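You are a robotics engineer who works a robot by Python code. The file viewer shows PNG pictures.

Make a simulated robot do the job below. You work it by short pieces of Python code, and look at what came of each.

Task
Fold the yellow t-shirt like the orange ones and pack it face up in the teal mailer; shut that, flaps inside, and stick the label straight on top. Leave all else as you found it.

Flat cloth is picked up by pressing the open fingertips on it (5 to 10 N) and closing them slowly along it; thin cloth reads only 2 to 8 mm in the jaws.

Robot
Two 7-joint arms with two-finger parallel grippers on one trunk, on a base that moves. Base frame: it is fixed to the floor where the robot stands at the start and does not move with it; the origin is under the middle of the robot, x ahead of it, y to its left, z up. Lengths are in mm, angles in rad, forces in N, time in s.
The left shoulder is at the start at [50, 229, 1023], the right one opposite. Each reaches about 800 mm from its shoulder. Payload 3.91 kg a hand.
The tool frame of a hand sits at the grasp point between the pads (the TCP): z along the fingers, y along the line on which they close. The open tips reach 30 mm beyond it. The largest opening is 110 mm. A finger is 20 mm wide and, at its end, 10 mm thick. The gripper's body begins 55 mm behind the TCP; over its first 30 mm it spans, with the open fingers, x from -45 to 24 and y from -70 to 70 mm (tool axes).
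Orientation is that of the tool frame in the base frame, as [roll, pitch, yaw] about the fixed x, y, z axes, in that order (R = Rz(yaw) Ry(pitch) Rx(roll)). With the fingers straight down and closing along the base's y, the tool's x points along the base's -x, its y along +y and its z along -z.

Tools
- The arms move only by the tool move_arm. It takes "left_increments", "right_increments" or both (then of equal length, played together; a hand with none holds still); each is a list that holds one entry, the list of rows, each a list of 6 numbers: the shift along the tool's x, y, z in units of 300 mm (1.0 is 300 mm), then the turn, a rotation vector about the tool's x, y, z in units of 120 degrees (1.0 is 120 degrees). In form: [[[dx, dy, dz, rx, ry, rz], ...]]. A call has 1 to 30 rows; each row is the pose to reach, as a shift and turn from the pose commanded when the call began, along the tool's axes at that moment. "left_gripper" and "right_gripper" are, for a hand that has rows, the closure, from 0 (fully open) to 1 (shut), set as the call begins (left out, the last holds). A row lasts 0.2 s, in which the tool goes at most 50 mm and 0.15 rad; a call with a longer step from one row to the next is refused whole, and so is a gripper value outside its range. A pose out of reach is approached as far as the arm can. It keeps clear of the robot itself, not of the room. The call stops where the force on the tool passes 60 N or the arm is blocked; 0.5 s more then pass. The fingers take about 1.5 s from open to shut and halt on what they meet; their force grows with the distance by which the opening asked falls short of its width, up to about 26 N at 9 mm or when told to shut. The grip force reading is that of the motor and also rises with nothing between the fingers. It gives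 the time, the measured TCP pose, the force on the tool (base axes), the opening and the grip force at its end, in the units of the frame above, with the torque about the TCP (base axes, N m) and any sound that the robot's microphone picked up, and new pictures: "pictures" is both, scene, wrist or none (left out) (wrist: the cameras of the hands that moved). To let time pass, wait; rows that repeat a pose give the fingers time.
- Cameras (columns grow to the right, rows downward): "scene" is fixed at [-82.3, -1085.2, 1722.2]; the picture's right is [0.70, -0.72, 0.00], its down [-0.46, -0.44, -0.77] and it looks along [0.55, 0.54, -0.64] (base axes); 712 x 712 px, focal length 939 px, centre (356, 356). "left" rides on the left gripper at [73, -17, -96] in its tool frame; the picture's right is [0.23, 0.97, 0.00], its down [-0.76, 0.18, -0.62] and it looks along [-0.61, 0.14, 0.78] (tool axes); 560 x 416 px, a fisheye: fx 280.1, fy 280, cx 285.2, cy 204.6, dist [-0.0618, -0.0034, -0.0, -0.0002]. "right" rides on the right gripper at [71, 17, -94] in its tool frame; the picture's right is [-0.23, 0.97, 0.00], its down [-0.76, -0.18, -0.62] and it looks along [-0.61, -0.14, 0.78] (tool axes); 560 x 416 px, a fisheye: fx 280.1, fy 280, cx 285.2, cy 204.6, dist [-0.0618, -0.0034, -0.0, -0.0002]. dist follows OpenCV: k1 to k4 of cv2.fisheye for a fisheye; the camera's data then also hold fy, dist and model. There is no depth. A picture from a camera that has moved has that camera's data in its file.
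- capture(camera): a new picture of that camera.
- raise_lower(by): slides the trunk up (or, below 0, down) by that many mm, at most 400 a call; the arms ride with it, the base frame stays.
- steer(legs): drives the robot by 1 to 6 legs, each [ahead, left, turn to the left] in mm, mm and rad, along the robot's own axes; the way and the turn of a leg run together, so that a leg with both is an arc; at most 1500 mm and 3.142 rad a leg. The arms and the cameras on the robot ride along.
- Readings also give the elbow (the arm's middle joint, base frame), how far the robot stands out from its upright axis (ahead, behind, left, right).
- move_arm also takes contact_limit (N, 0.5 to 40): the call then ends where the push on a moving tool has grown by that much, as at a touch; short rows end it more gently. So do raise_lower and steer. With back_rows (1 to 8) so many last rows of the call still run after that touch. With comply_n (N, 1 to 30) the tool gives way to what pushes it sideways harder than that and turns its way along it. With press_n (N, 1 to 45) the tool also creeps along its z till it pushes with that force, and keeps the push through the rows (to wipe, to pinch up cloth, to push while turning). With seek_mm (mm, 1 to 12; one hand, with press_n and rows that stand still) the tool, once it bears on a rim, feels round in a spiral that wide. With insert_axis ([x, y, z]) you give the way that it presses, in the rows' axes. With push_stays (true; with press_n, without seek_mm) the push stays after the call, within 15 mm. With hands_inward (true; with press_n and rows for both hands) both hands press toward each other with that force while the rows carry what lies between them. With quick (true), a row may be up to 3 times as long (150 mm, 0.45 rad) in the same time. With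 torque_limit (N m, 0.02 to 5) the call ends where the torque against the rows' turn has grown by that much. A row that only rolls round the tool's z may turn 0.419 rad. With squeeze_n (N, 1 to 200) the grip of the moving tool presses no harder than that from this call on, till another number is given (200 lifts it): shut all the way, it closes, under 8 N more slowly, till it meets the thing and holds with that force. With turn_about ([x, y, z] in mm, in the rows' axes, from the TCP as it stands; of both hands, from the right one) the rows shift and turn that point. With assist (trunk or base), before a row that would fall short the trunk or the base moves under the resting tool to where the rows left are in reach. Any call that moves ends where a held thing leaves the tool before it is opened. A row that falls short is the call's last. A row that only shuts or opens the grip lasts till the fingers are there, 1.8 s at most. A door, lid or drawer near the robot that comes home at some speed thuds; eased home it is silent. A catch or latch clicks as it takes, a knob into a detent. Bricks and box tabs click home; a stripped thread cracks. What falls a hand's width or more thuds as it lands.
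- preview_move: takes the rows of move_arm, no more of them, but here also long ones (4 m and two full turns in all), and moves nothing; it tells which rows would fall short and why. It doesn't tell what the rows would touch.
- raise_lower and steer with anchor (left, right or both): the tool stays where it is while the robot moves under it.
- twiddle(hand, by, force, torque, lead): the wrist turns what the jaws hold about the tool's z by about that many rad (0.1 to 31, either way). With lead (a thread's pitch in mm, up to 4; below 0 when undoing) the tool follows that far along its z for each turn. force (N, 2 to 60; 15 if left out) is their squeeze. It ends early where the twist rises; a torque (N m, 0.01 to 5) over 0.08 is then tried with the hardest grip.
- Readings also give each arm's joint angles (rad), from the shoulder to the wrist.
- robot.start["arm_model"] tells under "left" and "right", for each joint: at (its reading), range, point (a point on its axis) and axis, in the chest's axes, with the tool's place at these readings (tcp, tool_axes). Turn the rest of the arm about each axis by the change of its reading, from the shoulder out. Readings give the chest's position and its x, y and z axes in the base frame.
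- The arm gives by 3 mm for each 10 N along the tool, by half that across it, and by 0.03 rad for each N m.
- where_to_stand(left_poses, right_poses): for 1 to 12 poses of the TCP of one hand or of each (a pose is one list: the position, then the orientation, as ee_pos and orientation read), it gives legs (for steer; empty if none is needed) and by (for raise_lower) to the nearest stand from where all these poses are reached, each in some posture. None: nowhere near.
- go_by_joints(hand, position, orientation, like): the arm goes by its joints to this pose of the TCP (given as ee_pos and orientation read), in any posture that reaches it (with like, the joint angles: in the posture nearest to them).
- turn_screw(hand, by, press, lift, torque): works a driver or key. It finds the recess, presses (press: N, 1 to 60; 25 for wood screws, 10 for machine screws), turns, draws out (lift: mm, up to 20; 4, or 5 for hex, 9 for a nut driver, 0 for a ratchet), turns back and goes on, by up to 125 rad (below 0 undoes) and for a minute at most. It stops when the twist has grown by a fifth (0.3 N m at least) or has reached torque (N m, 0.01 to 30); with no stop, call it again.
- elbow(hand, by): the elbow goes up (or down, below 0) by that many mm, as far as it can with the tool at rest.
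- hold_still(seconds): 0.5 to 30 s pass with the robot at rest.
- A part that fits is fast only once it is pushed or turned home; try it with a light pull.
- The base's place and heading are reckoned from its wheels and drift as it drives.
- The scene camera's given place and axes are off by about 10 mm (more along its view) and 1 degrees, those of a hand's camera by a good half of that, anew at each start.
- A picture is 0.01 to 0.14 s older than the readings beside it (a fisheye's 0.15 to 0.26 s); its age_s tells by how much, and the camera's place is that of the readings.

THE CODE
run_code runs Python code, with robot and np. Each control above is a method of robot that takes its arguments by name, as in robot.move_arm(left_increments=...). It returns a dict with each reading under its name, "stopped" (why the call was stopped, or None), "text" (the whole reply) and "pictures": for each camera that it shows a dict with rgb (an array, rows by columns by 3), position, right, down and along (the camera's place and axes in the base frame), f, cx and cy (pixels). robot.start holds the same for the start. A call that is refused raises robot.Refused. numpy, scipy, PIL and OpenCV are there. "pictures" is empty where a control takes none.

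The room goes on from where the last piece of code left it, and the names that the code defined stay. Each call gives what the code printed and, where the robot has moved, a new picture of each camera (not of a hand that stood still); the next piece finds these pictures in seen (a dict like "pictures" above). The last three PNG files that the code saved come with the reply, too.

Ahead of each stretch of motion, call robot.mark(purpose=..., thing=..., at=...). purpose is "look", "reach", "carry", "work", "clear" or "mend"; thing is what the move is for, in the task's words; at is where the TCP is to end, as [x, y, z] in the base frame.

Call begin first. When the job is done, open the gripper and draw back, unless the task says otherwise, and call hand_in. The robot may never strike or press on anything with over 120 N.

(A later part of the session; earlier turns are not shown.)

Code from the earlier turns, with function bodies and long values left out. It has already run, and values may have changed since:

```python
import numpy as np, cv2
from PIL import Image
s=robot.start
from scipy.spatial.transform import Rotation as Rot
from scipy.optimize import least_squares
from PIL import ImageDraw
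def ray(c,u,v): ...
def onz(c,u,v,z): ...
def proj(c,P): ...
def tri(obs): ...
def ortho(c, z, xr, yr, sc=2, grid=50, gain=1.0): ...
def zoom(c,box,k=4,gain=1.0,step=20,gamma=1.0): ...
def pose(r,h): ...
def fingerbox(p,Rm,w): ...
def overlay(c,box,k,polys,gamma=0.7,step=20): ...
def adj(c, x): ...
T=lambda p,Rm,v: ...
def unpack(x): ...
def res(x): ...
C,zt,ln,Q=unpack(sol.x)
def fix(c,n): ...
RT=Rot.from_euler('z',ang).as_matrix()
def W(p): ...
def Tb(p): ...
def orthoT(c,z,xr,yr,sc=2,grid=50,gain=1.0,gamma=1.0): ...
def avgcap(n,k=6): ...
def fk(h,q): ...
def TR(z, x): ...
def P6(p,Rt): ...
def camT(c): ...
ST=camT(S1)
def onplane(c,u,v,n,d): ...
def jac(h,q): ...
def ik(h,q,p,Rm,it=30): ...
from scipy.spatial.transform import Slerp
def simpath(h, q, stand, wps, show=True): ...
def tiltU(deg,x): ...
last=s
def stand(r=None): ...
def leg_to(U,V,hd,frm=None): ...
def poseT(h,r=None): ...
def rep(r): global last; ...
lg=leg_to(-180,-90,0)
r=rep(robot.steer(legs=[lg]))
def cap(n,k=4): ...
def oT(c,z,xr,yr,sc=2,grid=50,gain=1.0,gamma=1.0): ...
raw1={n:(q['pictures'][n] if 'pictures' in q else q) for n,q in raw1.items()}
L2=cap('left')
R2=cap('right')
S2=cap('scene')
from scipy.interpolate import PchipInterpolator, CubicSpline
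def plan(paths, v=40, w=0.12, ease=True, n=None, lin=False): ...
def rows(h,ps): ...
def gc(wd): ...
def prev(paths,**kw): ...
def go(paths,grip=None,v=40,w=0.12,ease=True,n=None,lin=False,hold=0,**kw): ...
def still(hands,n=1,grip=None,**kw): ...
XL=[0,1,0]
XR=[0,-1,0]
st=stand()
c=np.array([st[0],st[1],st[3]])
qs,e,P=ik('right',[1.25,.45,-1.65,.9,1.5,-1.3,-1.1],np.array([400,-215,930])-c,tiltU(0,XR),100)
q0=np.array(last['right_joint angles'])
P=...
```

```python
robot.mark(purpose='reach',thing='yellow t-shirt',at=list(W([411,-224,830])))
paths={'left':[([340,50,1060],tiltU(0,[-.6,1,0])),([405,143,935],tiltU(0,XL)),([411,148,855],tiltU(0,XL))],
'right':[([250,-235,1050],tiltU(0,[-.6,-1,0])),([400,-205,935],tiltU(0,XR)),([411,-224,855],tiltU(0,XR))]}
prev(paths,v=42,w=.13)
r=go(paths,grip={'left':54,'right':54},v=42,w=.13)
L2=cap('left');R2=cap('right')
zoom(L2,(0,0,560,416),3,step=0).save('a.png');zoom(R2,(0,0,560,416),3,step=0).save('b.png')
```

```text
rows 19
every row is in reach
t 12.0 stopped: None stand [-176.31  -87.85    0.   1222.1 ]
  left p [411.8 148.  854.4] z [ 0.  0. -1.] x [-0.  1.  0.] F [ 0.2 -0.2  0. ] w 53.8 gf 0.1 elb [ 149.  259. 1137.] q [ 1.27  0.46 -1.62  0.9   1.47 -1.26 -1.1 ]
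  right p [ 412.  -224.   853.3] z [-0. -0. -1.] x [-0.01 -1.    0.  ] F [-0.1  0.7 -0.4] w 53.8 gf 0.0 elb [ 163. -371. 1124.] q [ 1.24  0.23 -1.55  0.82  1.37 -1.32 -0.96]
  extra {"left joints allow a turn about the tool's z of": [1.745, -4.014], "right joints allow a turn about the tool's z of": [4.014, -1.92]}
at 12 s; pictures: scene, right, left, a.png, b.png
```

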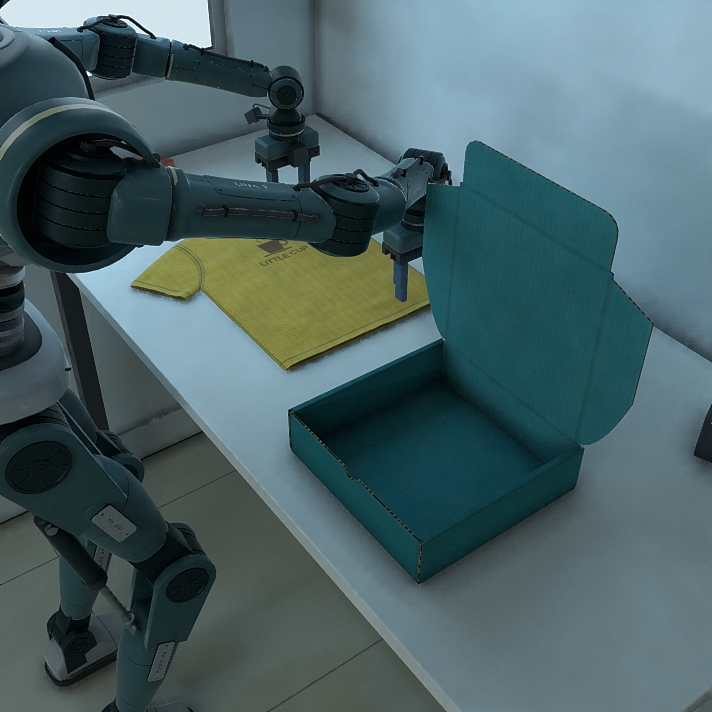

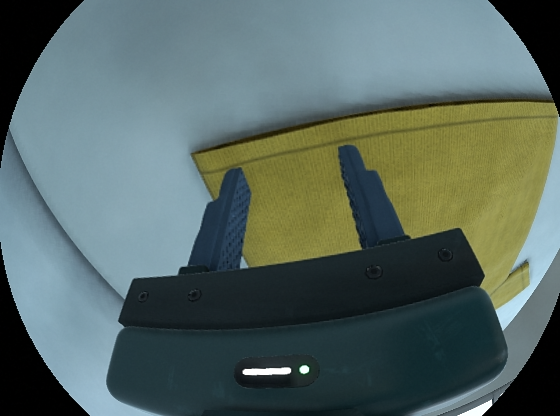

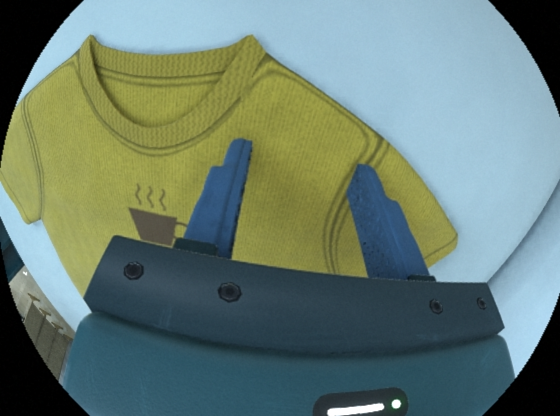

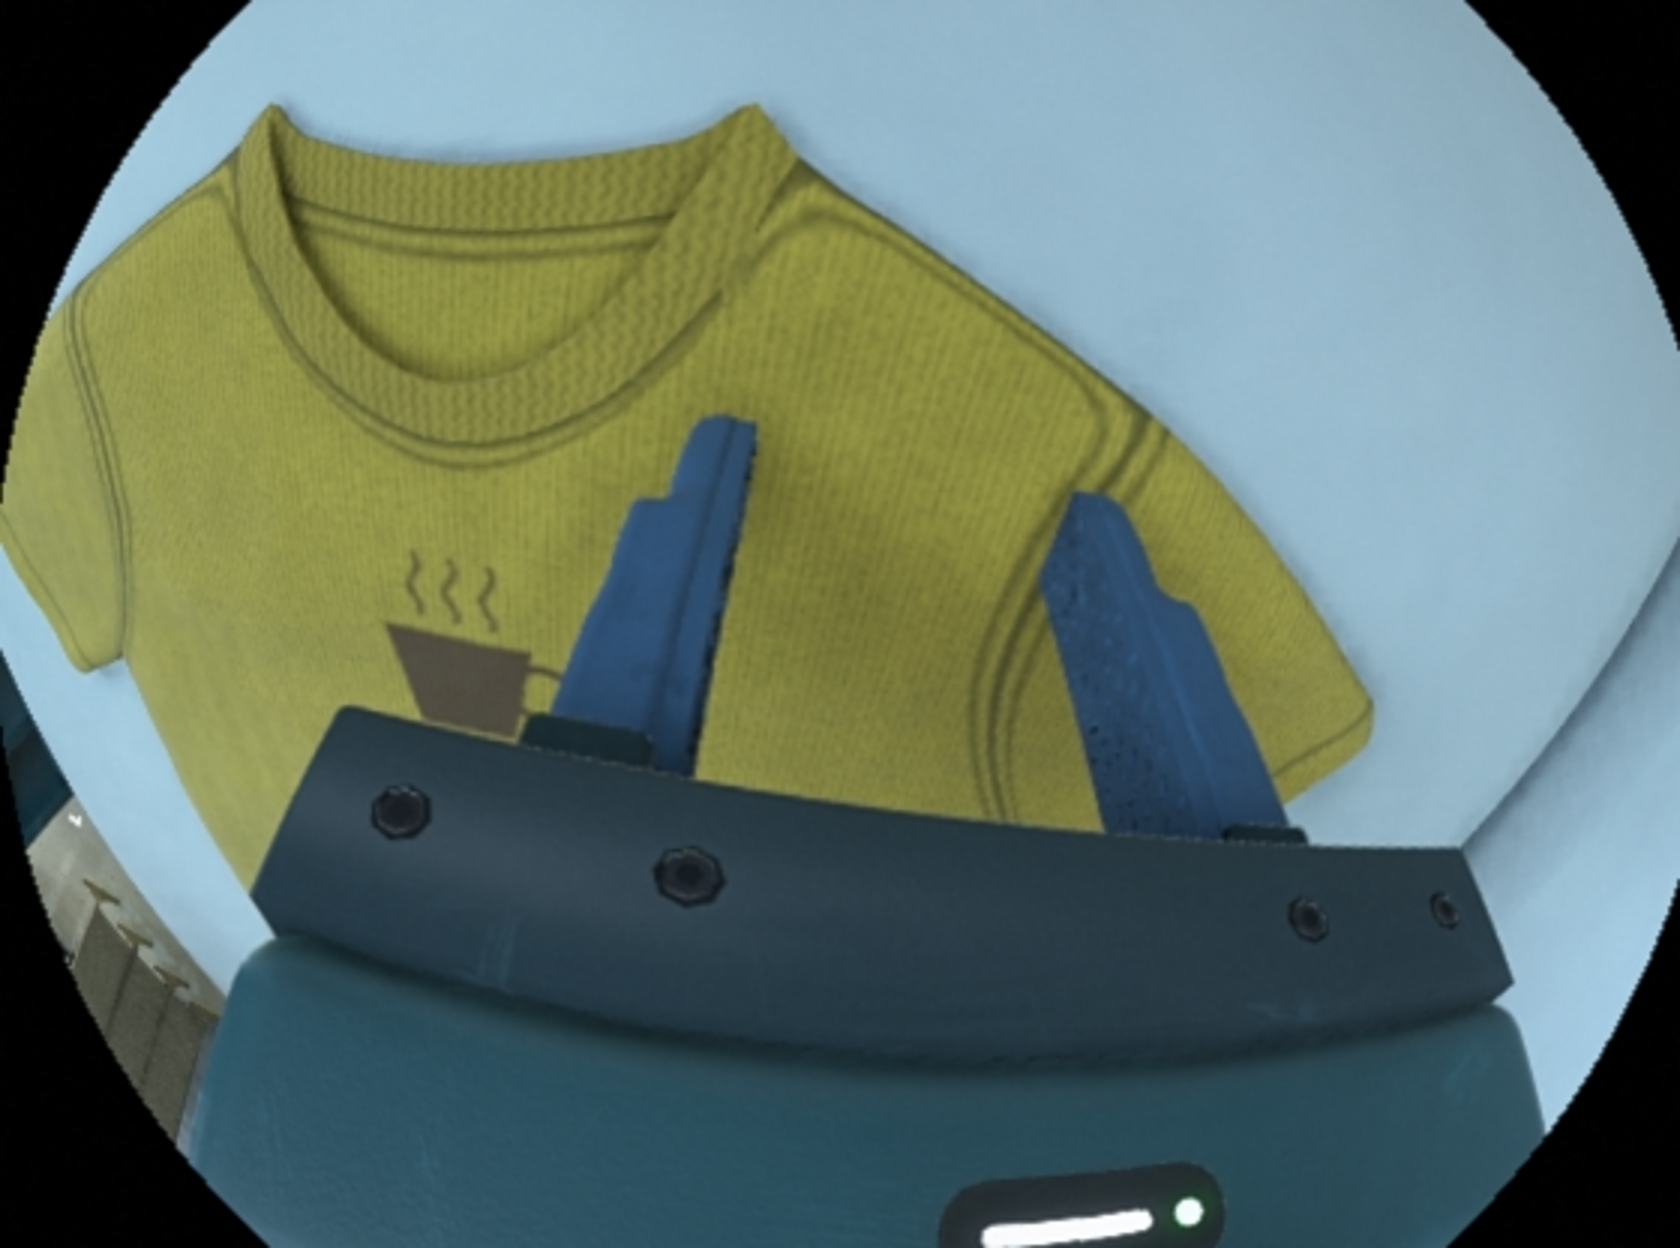

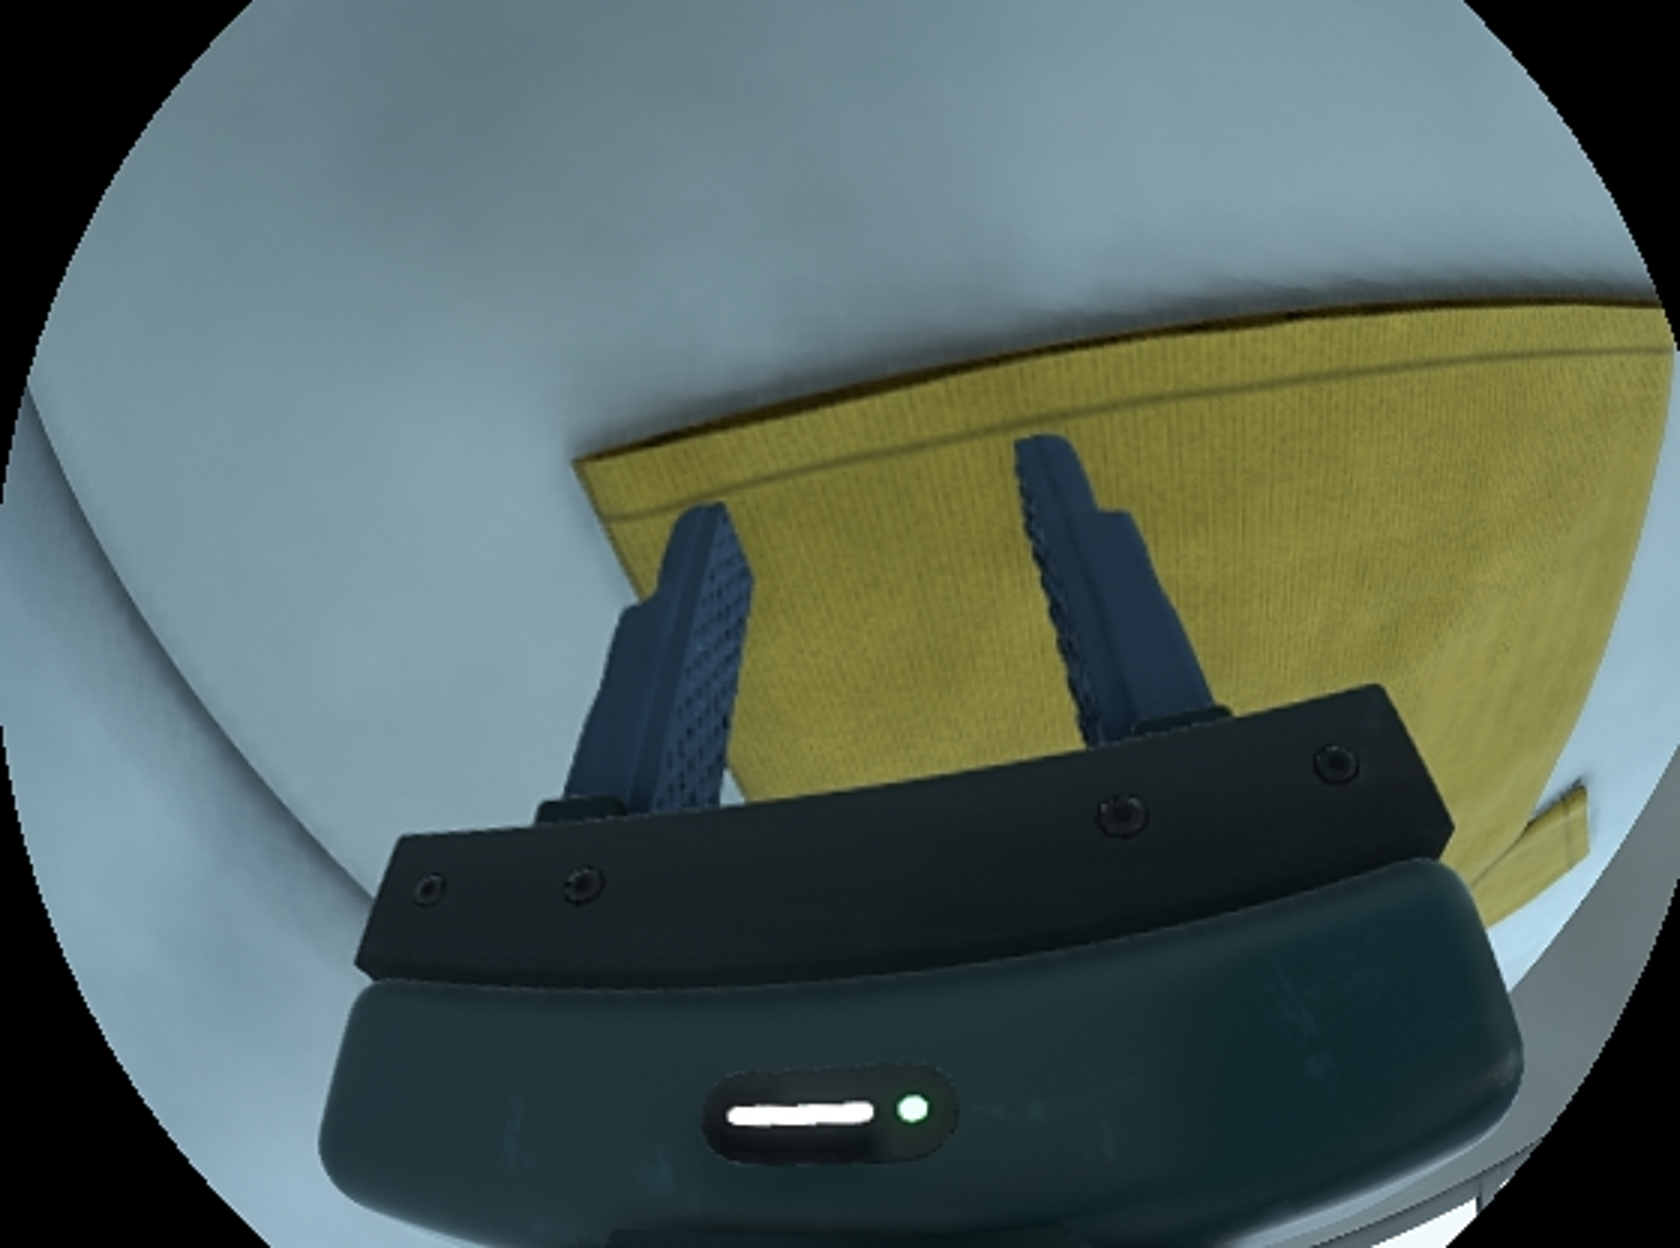

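```python
def foot(im,xr,yr,sc,h,wd=None,p=None,Rm=None):
    p0,R0=poseT(h); p=p0 if p is None else np.array(p,float); Rm=R0 if Rm is None else Rm
    wd=last[h+'_gripper_width'] if wd is None else wd
    d=ImageDraw.Draw(im)
    for poly in fingerbox(p,Rm,wd):
        q=[((yr[1]-a[1])*sc,(xr[1]-a[0])*sc) for a in poly]; d.line(q+[q[0]],fill=(255,0,255),width=2)
    return im
def side(*ims):
    im=Image.new('RGB',(sum(i.width for i in ims),max(i.height for i in ims))); x=0
    for i in ims: im.paste(i,(x,0)); x+=i.width
    return im
a=foot(oT(L2,zt+4,(240,520),(50,230),4,grid=20),(240,520),(50,230),4,'left')
b=foot(oT(R2,zt+4,(240,520),(-290,-110),4,grid=20),(240,520),(-290,-110),4,'right')
side(a,b).save('a.png')
```

```text
at 12 s; pictures: a.png
```

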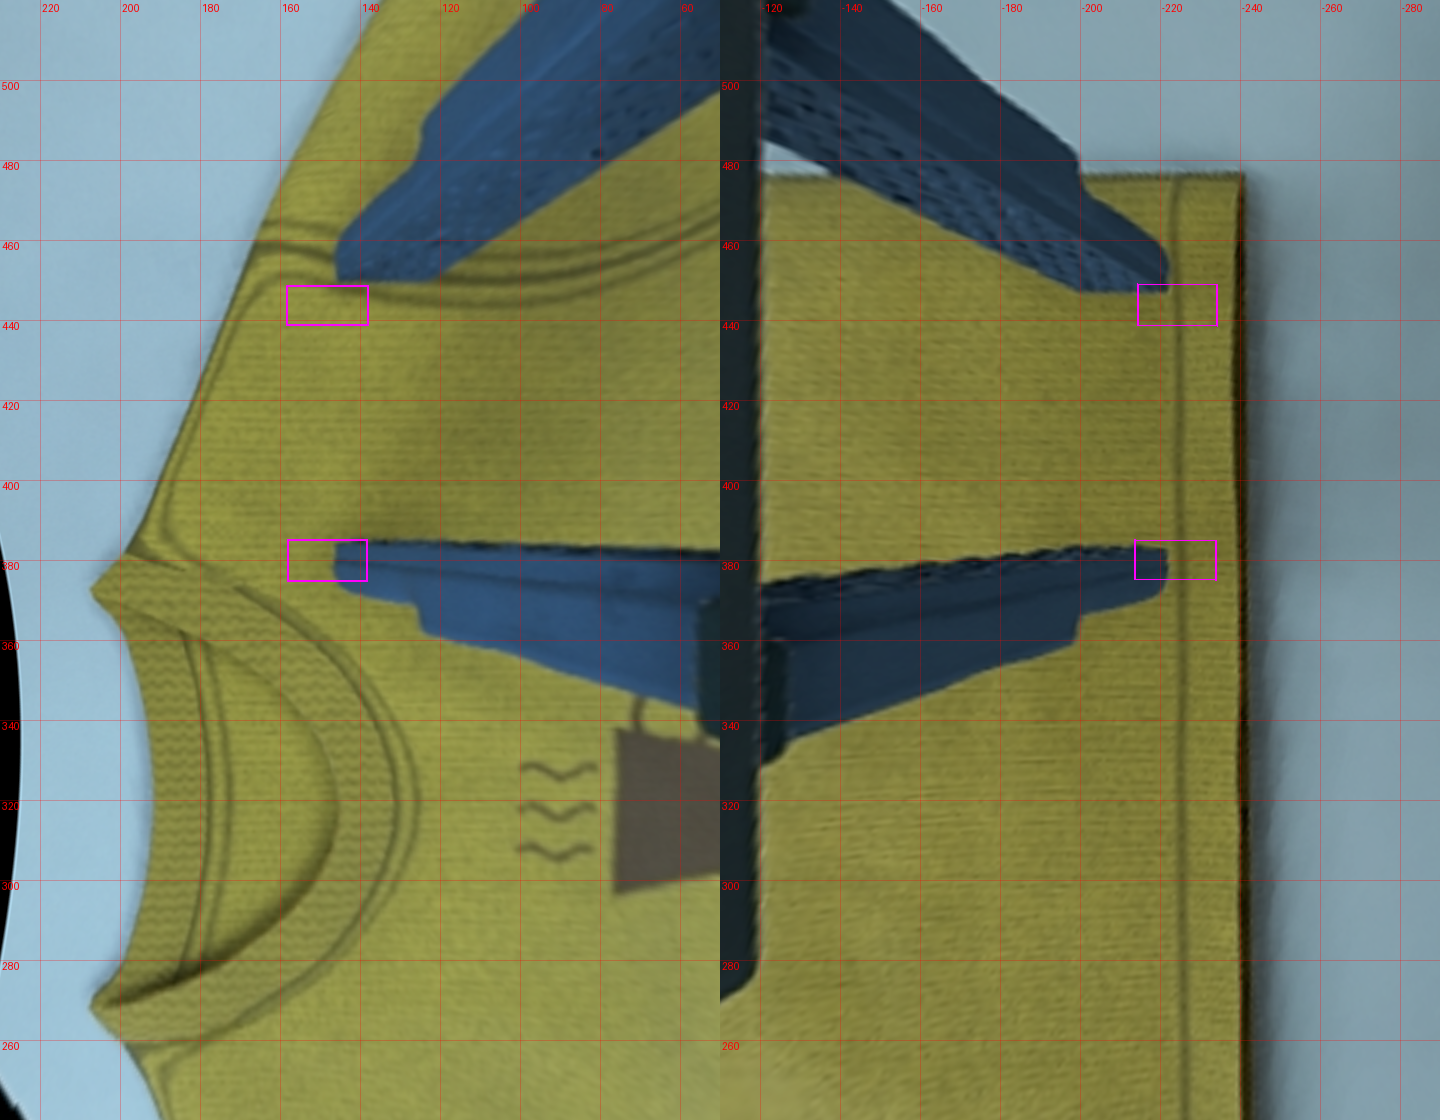

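```python
def shiftcam(c,x):
    c2=dict(c); Rr_=Rot.from_rotvec(x[3:6]).as_matrix(); c2['position']=c['position']+x[:3]
    for k in('right','down','along'): c2[k]=Rr_@c[k]
    return c2
def pnp(c,obs,lines=(),sp=8,sr=0.008):
    def f(x):
        c2=shiftcam(c,x); r=list(x[:3]/sp)+list(x[3:]/sr)
        for P,uv in obs:
            d=np.linalg.norm(np.array(P)-c['position']); r+=list((proj(c2,P)-uv)/np.hypot(1,1.5*280/d))
        for uv,z,ax,val in lines: r.append((onz(c2,*uv,z)[ax]-val)/1.5)
        return r
    so=least_squares(f,np.zeros(6),x_scale='jac'); print(np.round(so.x,3),np.round(so.fun,1)); return so.x
z3=lambda u,v,k=3:np.array([u/k-.5,v/k-.5])
zc=799
pnp(L2,[([265,198,zc],z3(273,103)),([374,199,zc],z3(757,103)),([582,87,zc],z3(1372,712)),([118,-3,zc],z3(88,672)),([152,11,zc],z3(125,658)),([300,71,zc+1],z3(386,624))])
pnp(R2,[([486,-249,zc],z3(574,461)),([118,-3,zc],z3(1585,788)),([61,87,zc],z3(1589,852)),([152,11,zc],z3(1527,828))],[(z3(1100,342),800,1,-248),(z3(1640,304),800,1,-248),(z3(1655,450),799,0,153),(z3(735,770),799,0,486)])
```

```text
[ 2.01  -7.815  4.136 -0.002  0.001 -0.001] [ 0.3 -1.   0.5 -0.3  0.1 -0.1 -0.6  1.  -0.1  0.2  0.1  1.  -0.4  0.1 -1.1  1.2  1.8 -3. ]
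[ 4.666 -7.302  6.691 -0.018 -0.007 -0.009] [ 0.6 -0.9  0.8 -2.2 -0.8 -1.2  0.2 -0.2 -1.5 -0.9 -1.5  0.  -0.1 -1.6 -0.2 -0.1  1.2 -0.8]
at 12 s; pictures: none, as the robot has not moved
```

```python
r=go({'left':[([409,153,830],tiltU(0,XL))],'right':[([406,-222,829],tiltU(0,XR))]},v=12,ease=False)
r=still(['left','right'],n=5,press_n=7)
print(r['text'][-600:])
```

```text
t 13.1 stopped: None stand [-176.31  -87.85    0.   1221.6 ]
  left p [409.1 152.8 830.5] z [ 0.   -0.01 -1.  ] x [-0.    1.   -0.01] F [0.2 0.1 1.5] w 53.8 gf 0.0 elb [ 147.  255. 1128.] q [ 1.24  0.44 -1.66  0.86  1.5  -1.21 -1.13]
  right p [ 405.7 -222.7  829.7] z [-0.  0. -1.] x [ 0. -1. -0.] F [ 0.1  0.3 -0.1] w 53.5 gf 0.2 elb [ 159. -369. 1111.] q [ 1.2   0.23 -1.55  0.8   1.35 -1.27 -0.97]
  extra {"left joints allow a turn about the tool's z of": [1.745, -4.189], "right joints allow a turn about the tool's z of": [4.014, -1.92]}
t 14.3 stopped: None stand [-176.31  -87.85    0.   1221.8 ]
  left p [409.2 152.7 830. ] z [ 0.   -0.01 -1.  ] x [-0.    1.   -0.01] F [-0.8  0.1  7.3] w 53.5 gf 0.0 elb [ 147.  254. 1127.] q [ 1.24  0.44 -1.65  0.84  1.5  -1.2  -1.14]
  right p [ 405.9 -222.6  827.9] z [-0.  0. -1.] x [ 0. -1. -0.] F [-0.3 -0.5  6.8] w 53.8 gf 0.2 elb [ 159. -365. 1110.] q [ 1.2   0.22 -1.55  0.78  1.35 -1.27 -0.99]
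  extra {'left_mean force': [-0.53, -0.02, 4.93], 'right_mean force': [-0.24, -0.08, 4.97], "left joints allow a turn about the tool's z of": [1.745, -4.189], "right joints allow a turn about the tool's z of": [4.014, -1.92]}
0.24, -0.08, 4.97]
right_ft_torque: [-0.06, 0.19, 0.01]
right_gripper_width: 53.8
right_grip_force: 0.2
right_joint angles: [1.196, 0.218, -1.548, 0.778, 1.354, -1.271, -0.986]
right_elbow: [637.0, -389.0, 1110.0]
left joints allow a turn about the tool's z of: [1.745, -4.189]
right joints allow a turn about the tool's z of: [4.014, -1.92]
trunk travel left (down, up): [-443.0, 60.0]
robot x, y, heading: [360.8, -52.6, -0.191]
stands out: [640.0, 300.0, 400.0, 340.0]
chest position: [359.4, -53.3, 1221.8]
chest axes: [[0.9813, -0.1923, 0.0015], [0.1923, 0.9813, 0.0002], [-0.0015, 0.0001, 1.0]]
at 14 s; pictures: scene, right, left
```

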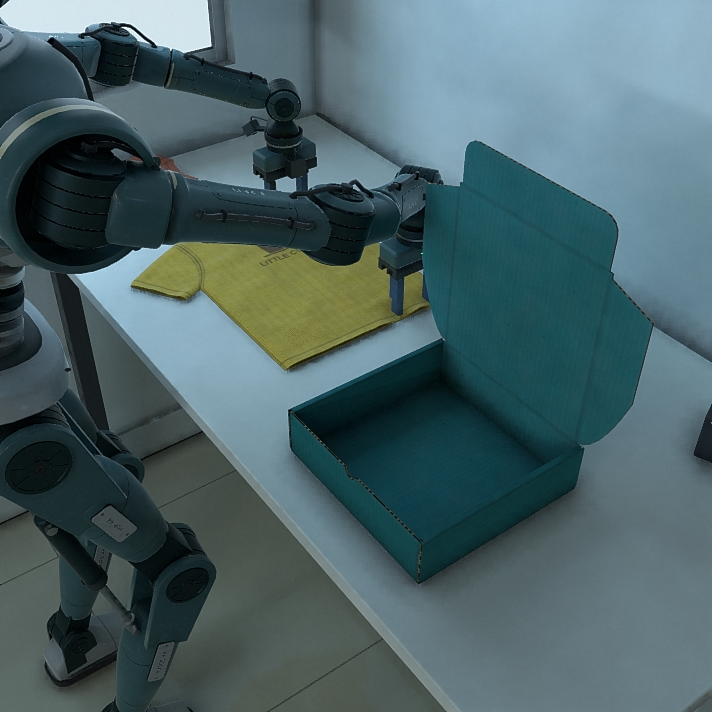

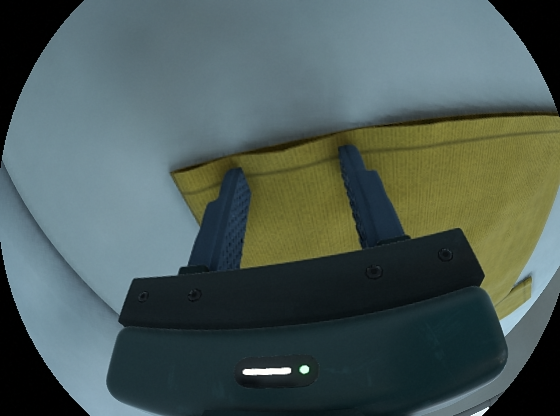

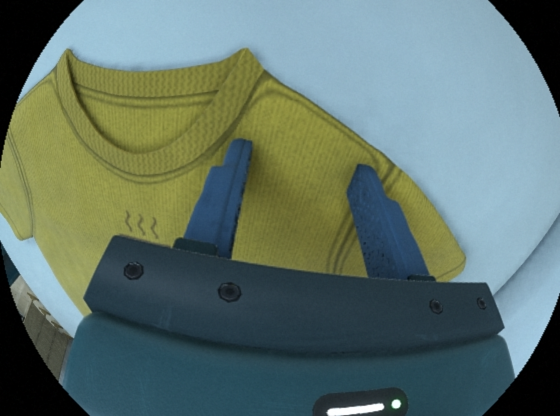

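```python
r=still(['left','right'],n=7,grip={'left':0,'right':0},press_n=7)
L2=cap('left');R2=cap('right')
side(zoom(L2,(150,40,450,280),3,step=0),zoom(R2,(150,40,450,280),3,step=0,gamma=.8)).save('a.png')
```

```text
t 20.8 stopped: None stand [-176.31  -87.85    0.   1221.7 ]
  left p [409.2 151.7 830.1] z [ 0. -0. -1.] x [-0.  1. -0.] F [ 0.4 -0.3  7.1] w 6.1 gf 2.3 elb [ 148.  253. 1127.] q [ 1.24  0.44 -1.65  0.84  1.49 -1.21 -1.13]
  right p [ 405.8 -221.5  827.9] z [ 0.01  0.   -1.  ] x [ 0.01 -1.   -0.  ] F [0.2 0.1 5.9] w 5.7 gf 5.6 elb [ 158. -367. 1109.] q [ 1.19  0.22 -1.54  0.79  1.34 -1.27 -0.98]
  extra {'left_mean force': [0.27, -0.41, 6.98], 'right_mean force': [-0.21, 0.3, 7.0], "left joints allow a turn about the tool's z of": [1.745, -4.189], "right joints allow a turn about the tool's z of": [4.014, -1.92]}
at 21 s; pictures: scene, right, left, a.png
```

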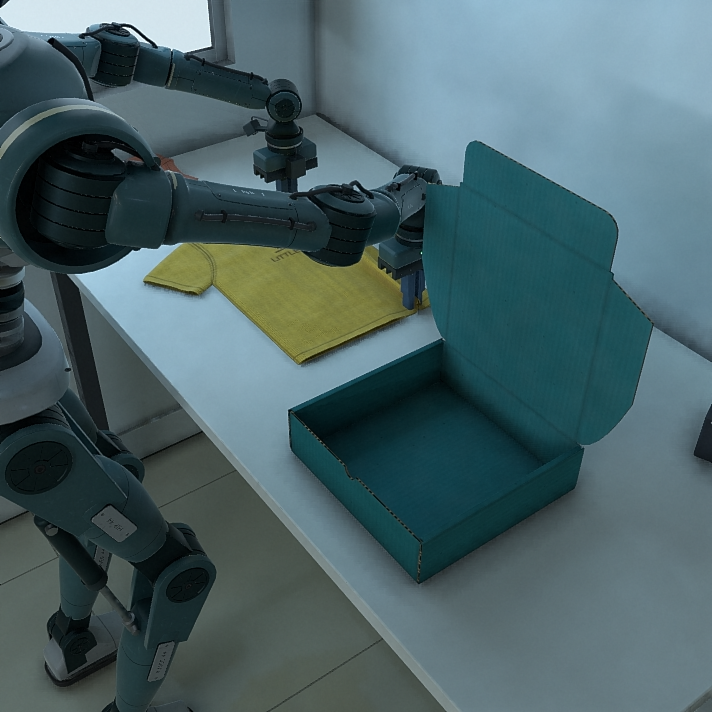

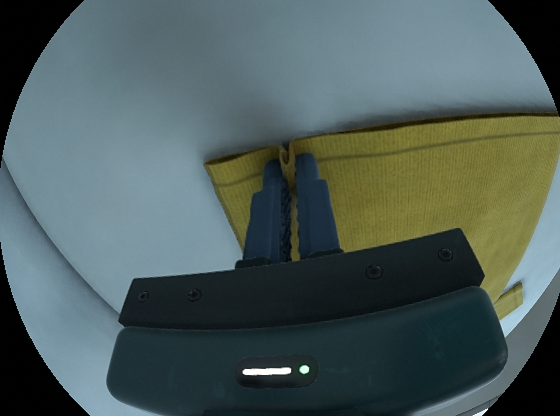

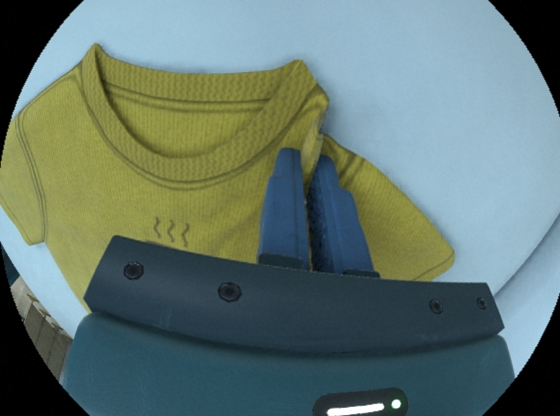

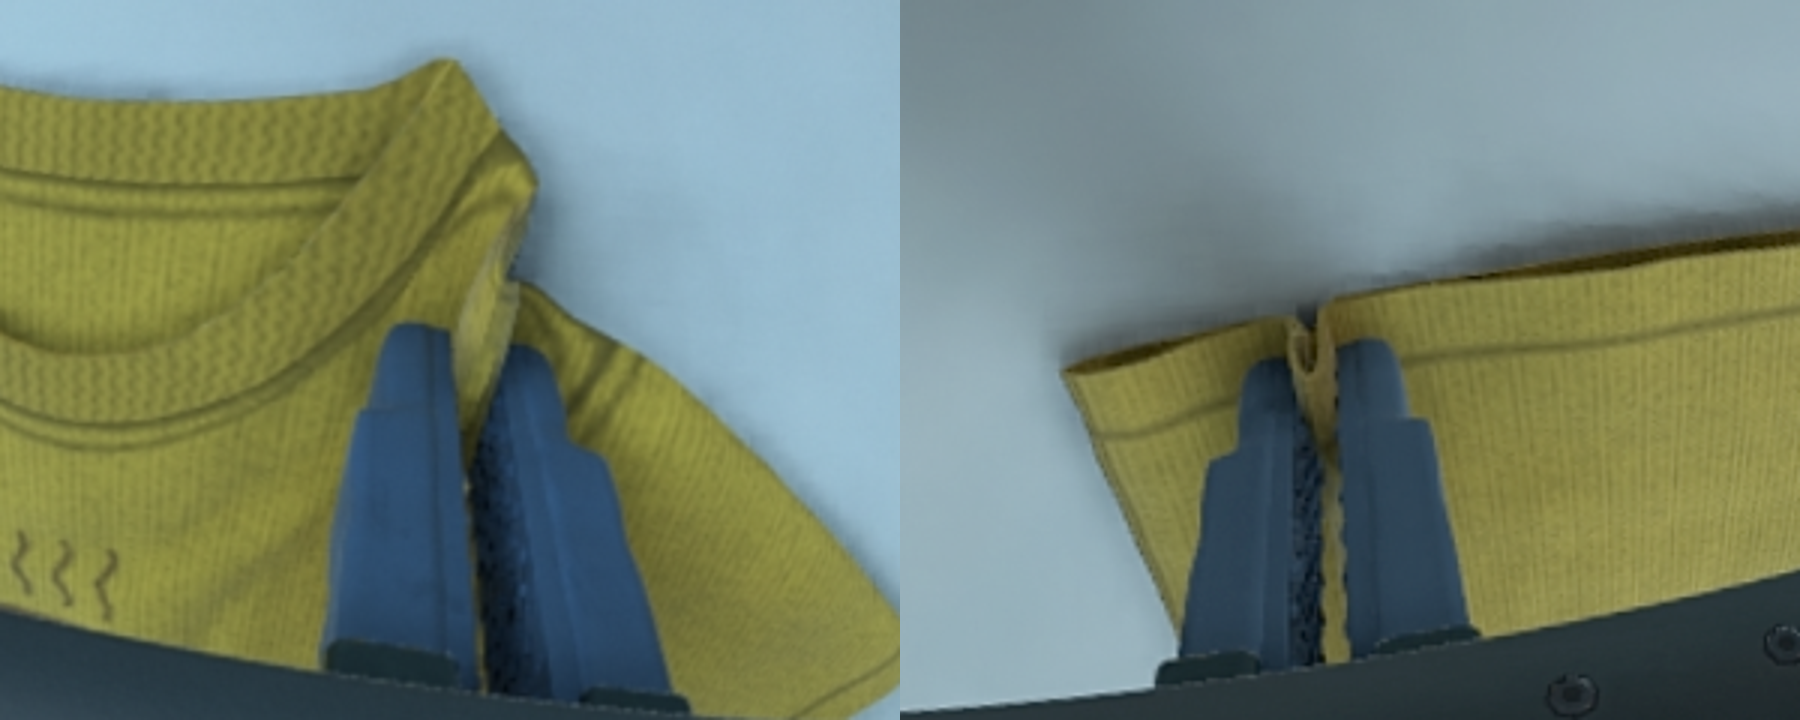

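```python
robot.mark(purpose='work',thing='yellow t-shirt',at=list(W([150,-222,845])))
r=go({'left':[([409,153,845],tiltU(0,XL)),([412,156,970],tiltU(5,XL))],'right':[([406,-221,843],tiltU(0,XR)),([409,-219,968],tiltU(5,XR))]},grip={'left':0,'right':0},v=22)
L2=cap('left');R2=cap('right')
side(zoom(L2,(100,0,500,280),2,step=0),zoom(R2,(100,0,500,280),2,step=0,gamma=.8)).save('a.png')
```

```text
t 23.9 stopped: None stand [-176.31  -87.85    0.   1219.8 ]
  left p [412.7 157.  965.8] z [ 0.08  0.   -1.  ] x [0. 1. 0.] F [ 0.1 -0.8 -0.4] w 3.8 gf 26.0 elb [ 137.  303. 1195.] q [ 1.48  0.62 -1.63  1.19  1.5  -1.37 -0.99]
  right p [ 408.8 -220.1  962.7] z [ 0.08 -0.   -1.  ] x [-0. -1.  0.] F [ 0.1  1.  -0.6] w 5.5 gf 4.0 elb [ 164. -414. 1171.] q [ 1.4   0.38 -1.49  1.15  1.36 -1.46 -0.8 ]
  extra {"left joints allow a turn about the tool's z of": [1.92, -4.014], "right joints allow a turn about the tool's z of": [3.84, -2.094]}
at 24 s; pictures: scene, right, left, a.png
```

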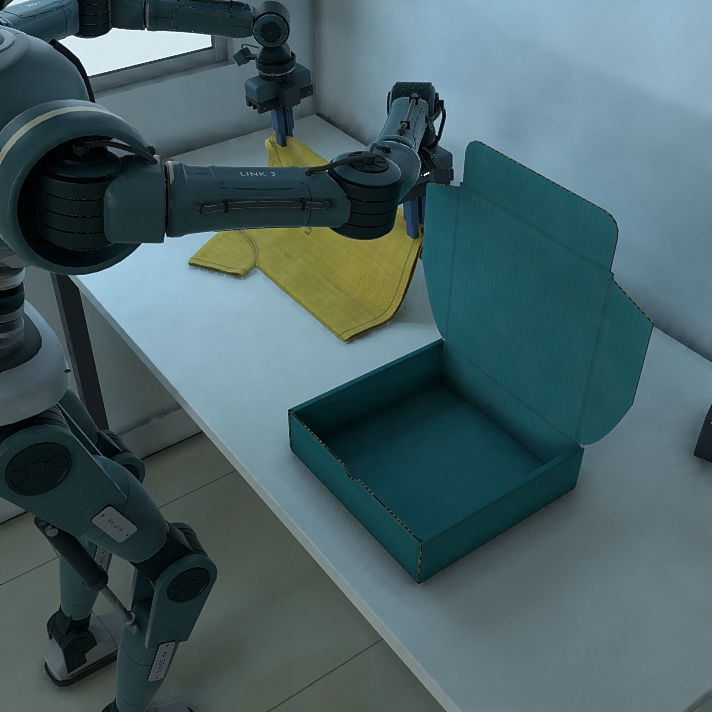

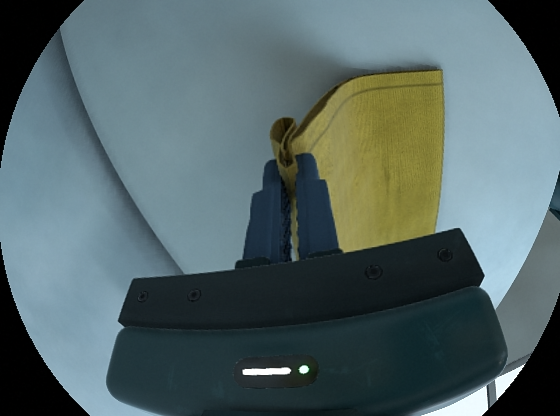

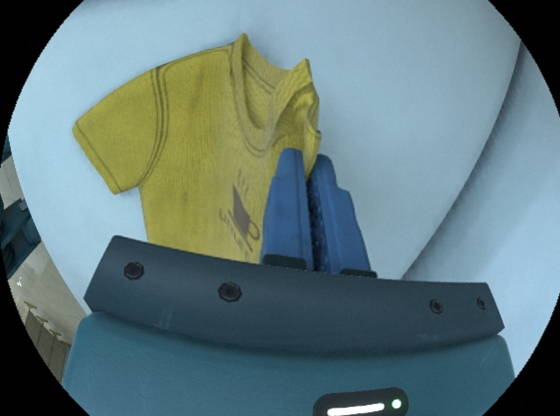

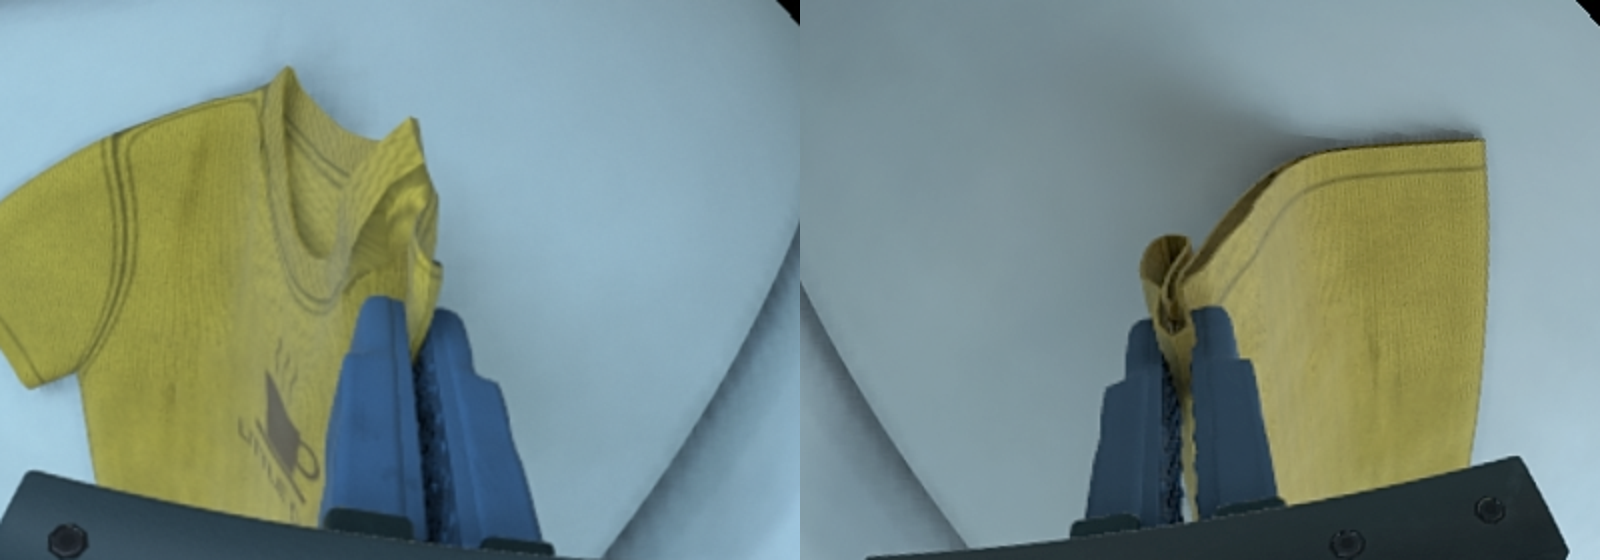

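```python
R2=cap('right',8)
zoom(R2,(240,90,360,220),10,step=0,gamma=.7).save('a.png'); print(last['text'])
```

```text
clock: 23.9
left_ee_pos: [985.7, 75.4, 965.8]
left_orientation: [3.059, -0.002, 1.374]
left_ft_force: [-0.1, -0.8, -0.4]
left_ft_torque: [0.0, 0.04, -0.01]
left_gripper_width: 3.8
left_grip_force: 26.0
left_joint angles: [1.48, 0.618, -1.628, 1.192, 1.496, -1.374, -0.99]
left_elbow: [742.9, 271.0, 1194.9]
right_ee_pos: [909.9, -294.0, 962.7]
right_orientation: [-3.06, -0.002, -1.765]
right_ft_force: [0.3, 1.0, -0.6]
right_ft_torque: [-0.01, 0.02, 0.0]
right_gripper_width: 5.5
right_grip_force: 4.0
right_joint angles: [1.4, 0.377, -1.494, 1.15, 1.363, -1.461, -0.796]
right_elbow: [633.0, -438.2, 1171.1]
left joints allow a turn about the tool's z of: [1.92, -4.014]
right joints allow a turn about the tool's z of: [3.84, -2.094]
trunk travel left (down, up): [-443.0, 60.0]
robot x, y, heading: [360.8, -52.6, -0.191]
stands out: [640.0, 300.0, 460.0, 390.0]
chest position: [360.7, -53.5, 1219.8]
chest axes: [[0.9813, -0.1923, 0.0], [0.1923, 0.9813, 0.0], [0.0, 0.0, 1.0]]
at 24 s; pictures: a.png
```

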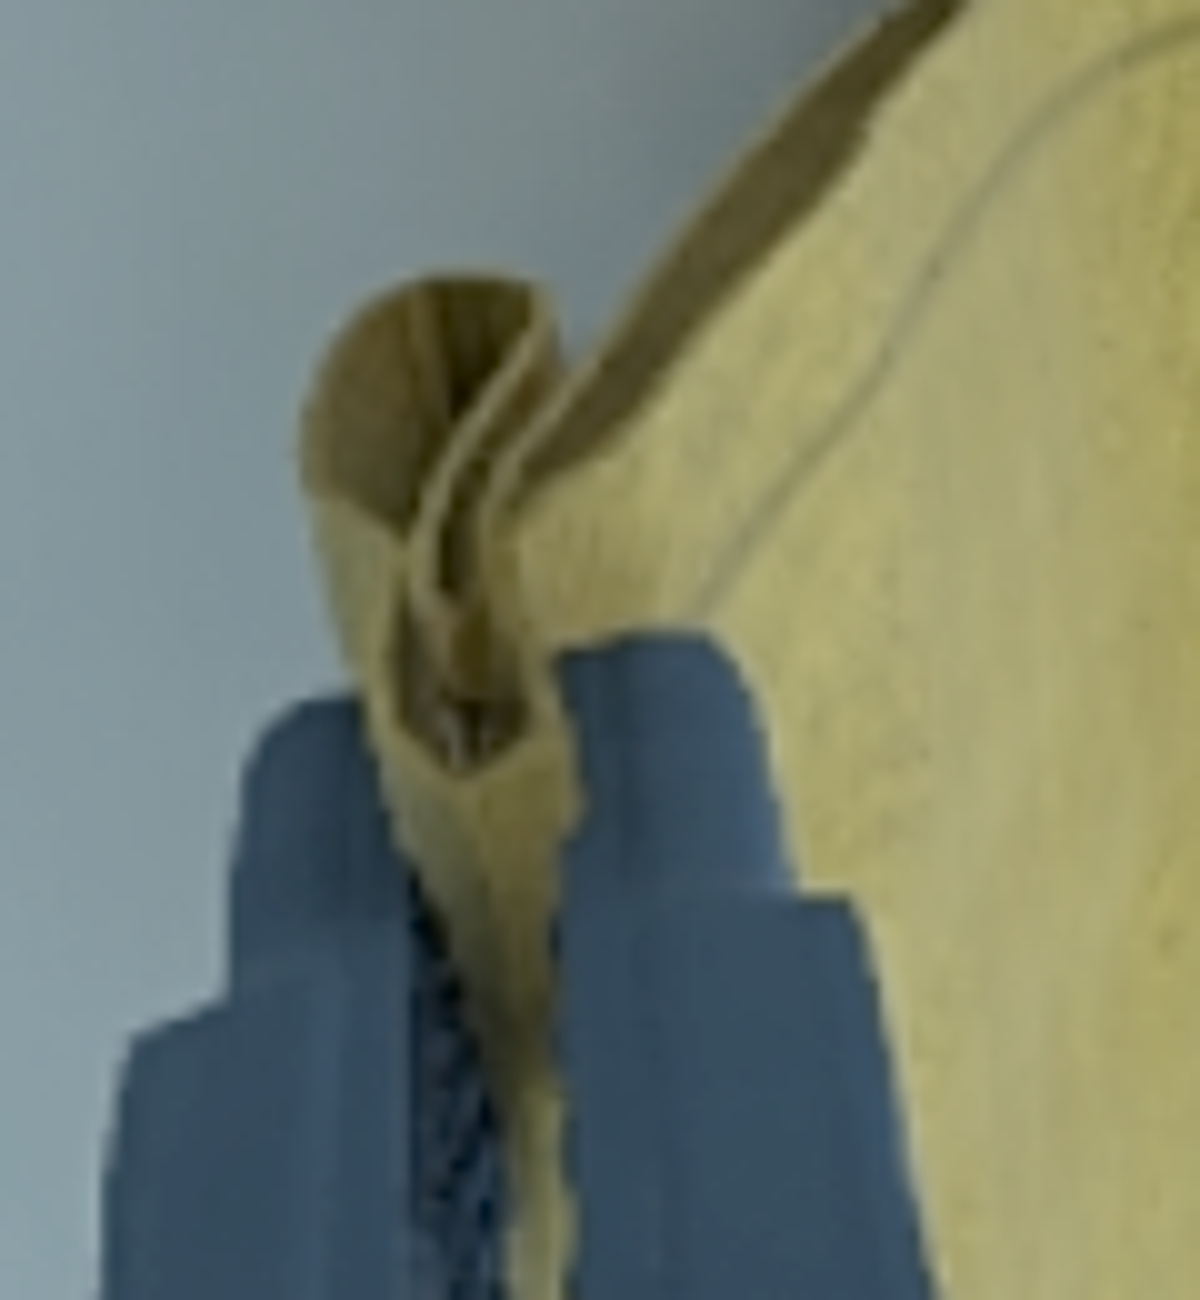

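```python
paths={'left':[([440,157,1080],tiltU(20,XL)),([510,157,1205],tiltU(42,XL))],'right':[([437,-220,1080],tiltU(20,XR)),([507,-220,1205],tiltU(42,XR))]}
prev(paths,v=24)
r=go(paths,grip={'left':0,'right':0},v=24,squeeze_n=200)
L2=cap('left');R2=cap('right')
side(zoom(L2,(100,0,500,280),2,step=0),zoom(R2,(100,0,500,280),2,step=0,gamma=.8)).save('a.png')
```

```text
rows 14
every row is in reach
t 28.0 stopped: None stand [-176.31  -87.85    0.   1222.3 ]
  left p [ 509.2  158.7 1204.4] z [ 0.67 -0.   -0.74] x [-0.  1. -0.] F [ 0.  -0.7 -0.3] w 3.8 gf 25.8 elb [ 131.  308. 1274.] q [ 1.76  0.64 -1.49  1.22  1.23 -1.2  -0.94]
  right p [ 506.8 -219.6 1205.2] z [ 0.67  0.   -0.74] x [ 0. -1.  0.] F [ 0.   1.  -0.5] w 5.5 gf 4.8 elb [ 165. -415. 1269.] q [ 1.72  0.38 -1.4   1.18  1.09 -1.31 -0.76]
  extra {"left joints allow a turn about the tool's z of": [2.094, -4.014], "right joints allow a turn about the tool's z of": [4.538, -2.269]}
at 29 s; pictures: scene, right, left, a.png
```

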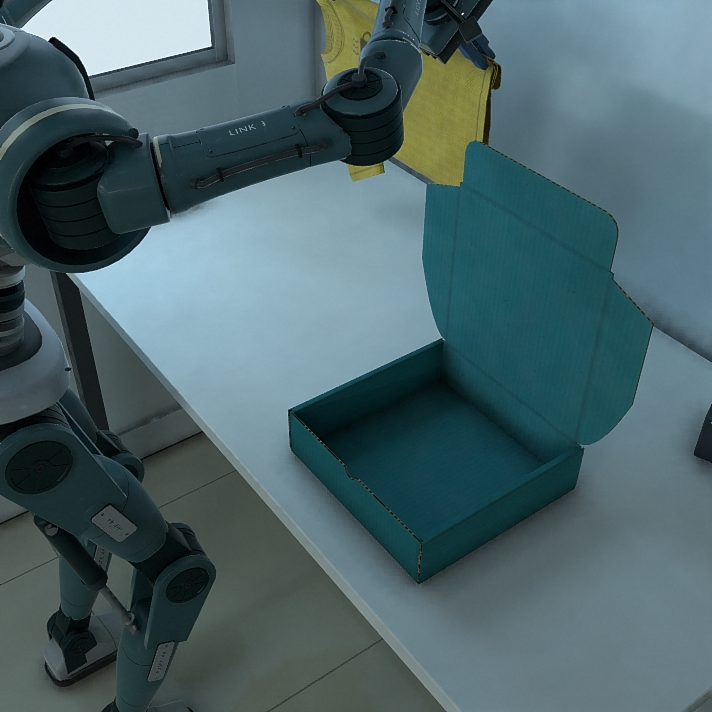

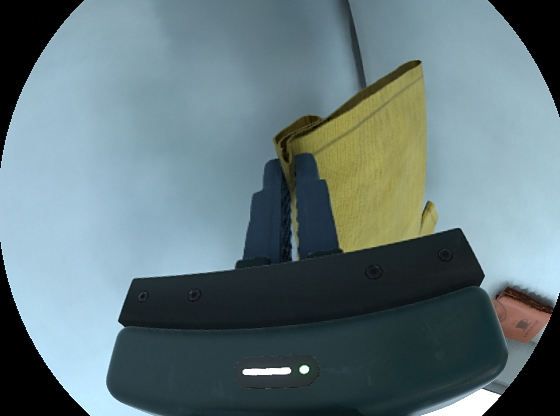

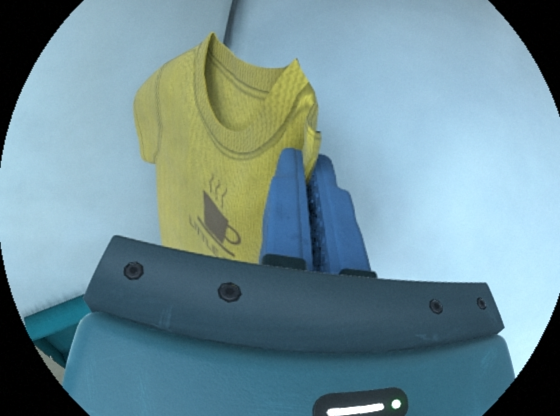

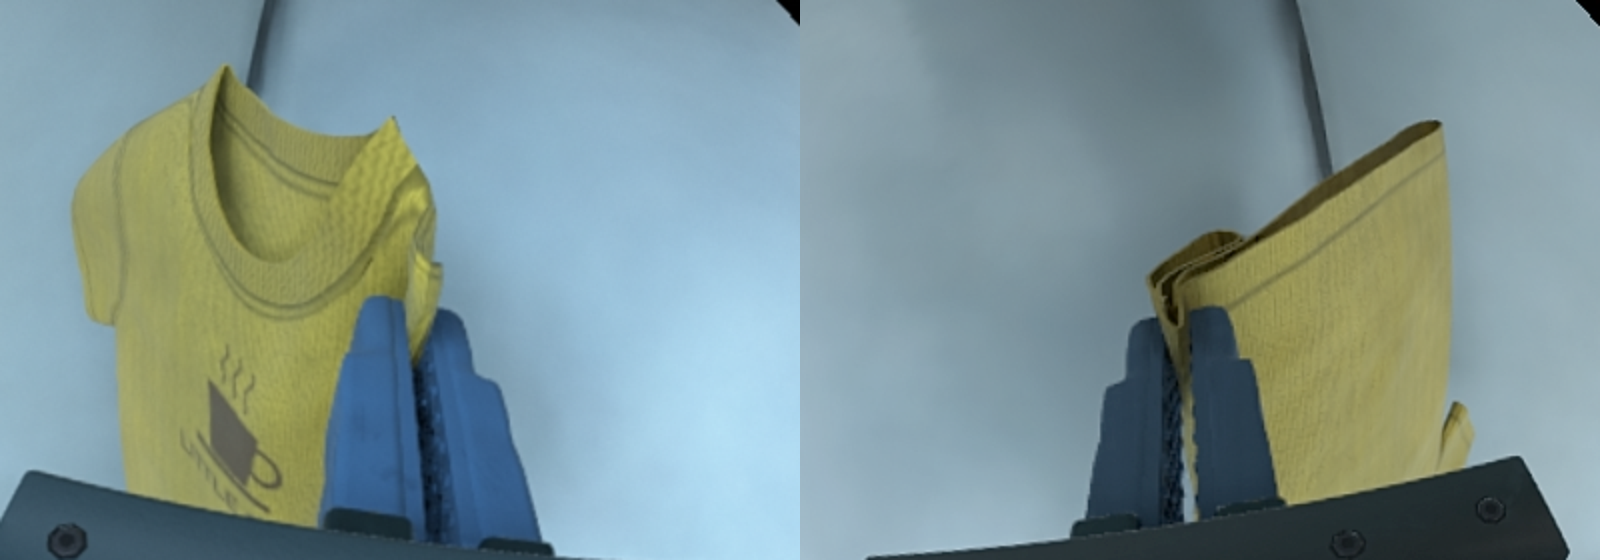

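```python
print(onplane(ST,354,181,[1,0,0],530),onplane(ST,385,172,[1,0,0],530))
pts_=[(494,1163),(448,1124),(310,988),(195,872),(150,845)]
paths={'left':[([u+2,158,z],tiltU(42,XL)) for u,z in pts_],'right':[([u,-220,z],tiltU(42,XR)) for u,z in pts_]}
prev(paths,v=20)
st=stand()
for h in paths: simpath(h,last[h+'_joint angles'],st,paths[h])
```

```text
[530.     87.533 852.17 ] [530.     -5.672 911.36 ]
rows 28
every row is in reach
l [ 496  158 1163] err 0.0 q [ 1.7   0.69 -1.52  1.34  1.17 -1.15 -0.85] elb [ 123.  324. 1256.] wr [ 369.  158. 1304.]
l [ 450  158 1124] err 0.0 q [ 1.65  0.83 -1.55  1.61  1.08 -1.14 -0.68] elb [  98.  356. 1241.] wr [ 323.  158. 1265.]
l [312 158 988] err 0.0 q [ 1.38  1.1  -1.69  2.15  0.62 -1.1  -0.25] elb [  29.  408. 1190.] wr [ 185.  158. 1129.]
l [197 158 872] err 0.0 q [ 1.02  1.16 -1.87  2.29  0.02 -1.12  0.11] elb [  -9.  418. 1143.] wr [  70.  158. 1013.]
l [152 158 845] err 0.0 q [ 0.9   1.16 -1.93  2.32 -0.18 -1.16  0.22] elb [ -22.  418. 1129.] wr [ 25. 158. 986.]
r [ 494 -220 1163] err 0.0 q [ 1.65  0.45 -1.44  1.31  1.04 -1.28 -0.67] elb [ 161. -432. 1249.] wr [ 367. -220. 1304.]
r [ 448 -220 1124] err 0.0 q [ 1.59  0.56 -1.47  1.57  0.96 -1.3  -0.5 ] elb [ 148. -463. 1230.] wr [ 321. -220. 1265.]
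r [ 310 -220  988] err 0.0 q [ 1.34  0.74 -1.64  2.11  0.57 -1.38 -0.07] elb [ 111. -510. 1165.] wr [ 183. -220. 1129.]
r [ 195 -220  872] err 0.0 q [ 1.03  0.73 -1.87  2.24  0.09 -1.47  0.21] elb [  79. -510. 1092.] wr [  68. -220. 1013.]
r [ 150 -220  845] err 0.0 q [ 0.92  0.72 -1.95  2.26 -0.07 -1.53  0.29] elb [  66. -506. 1068.] wr [  23. -220.  986.]
at 29 s; pictures: scene
```

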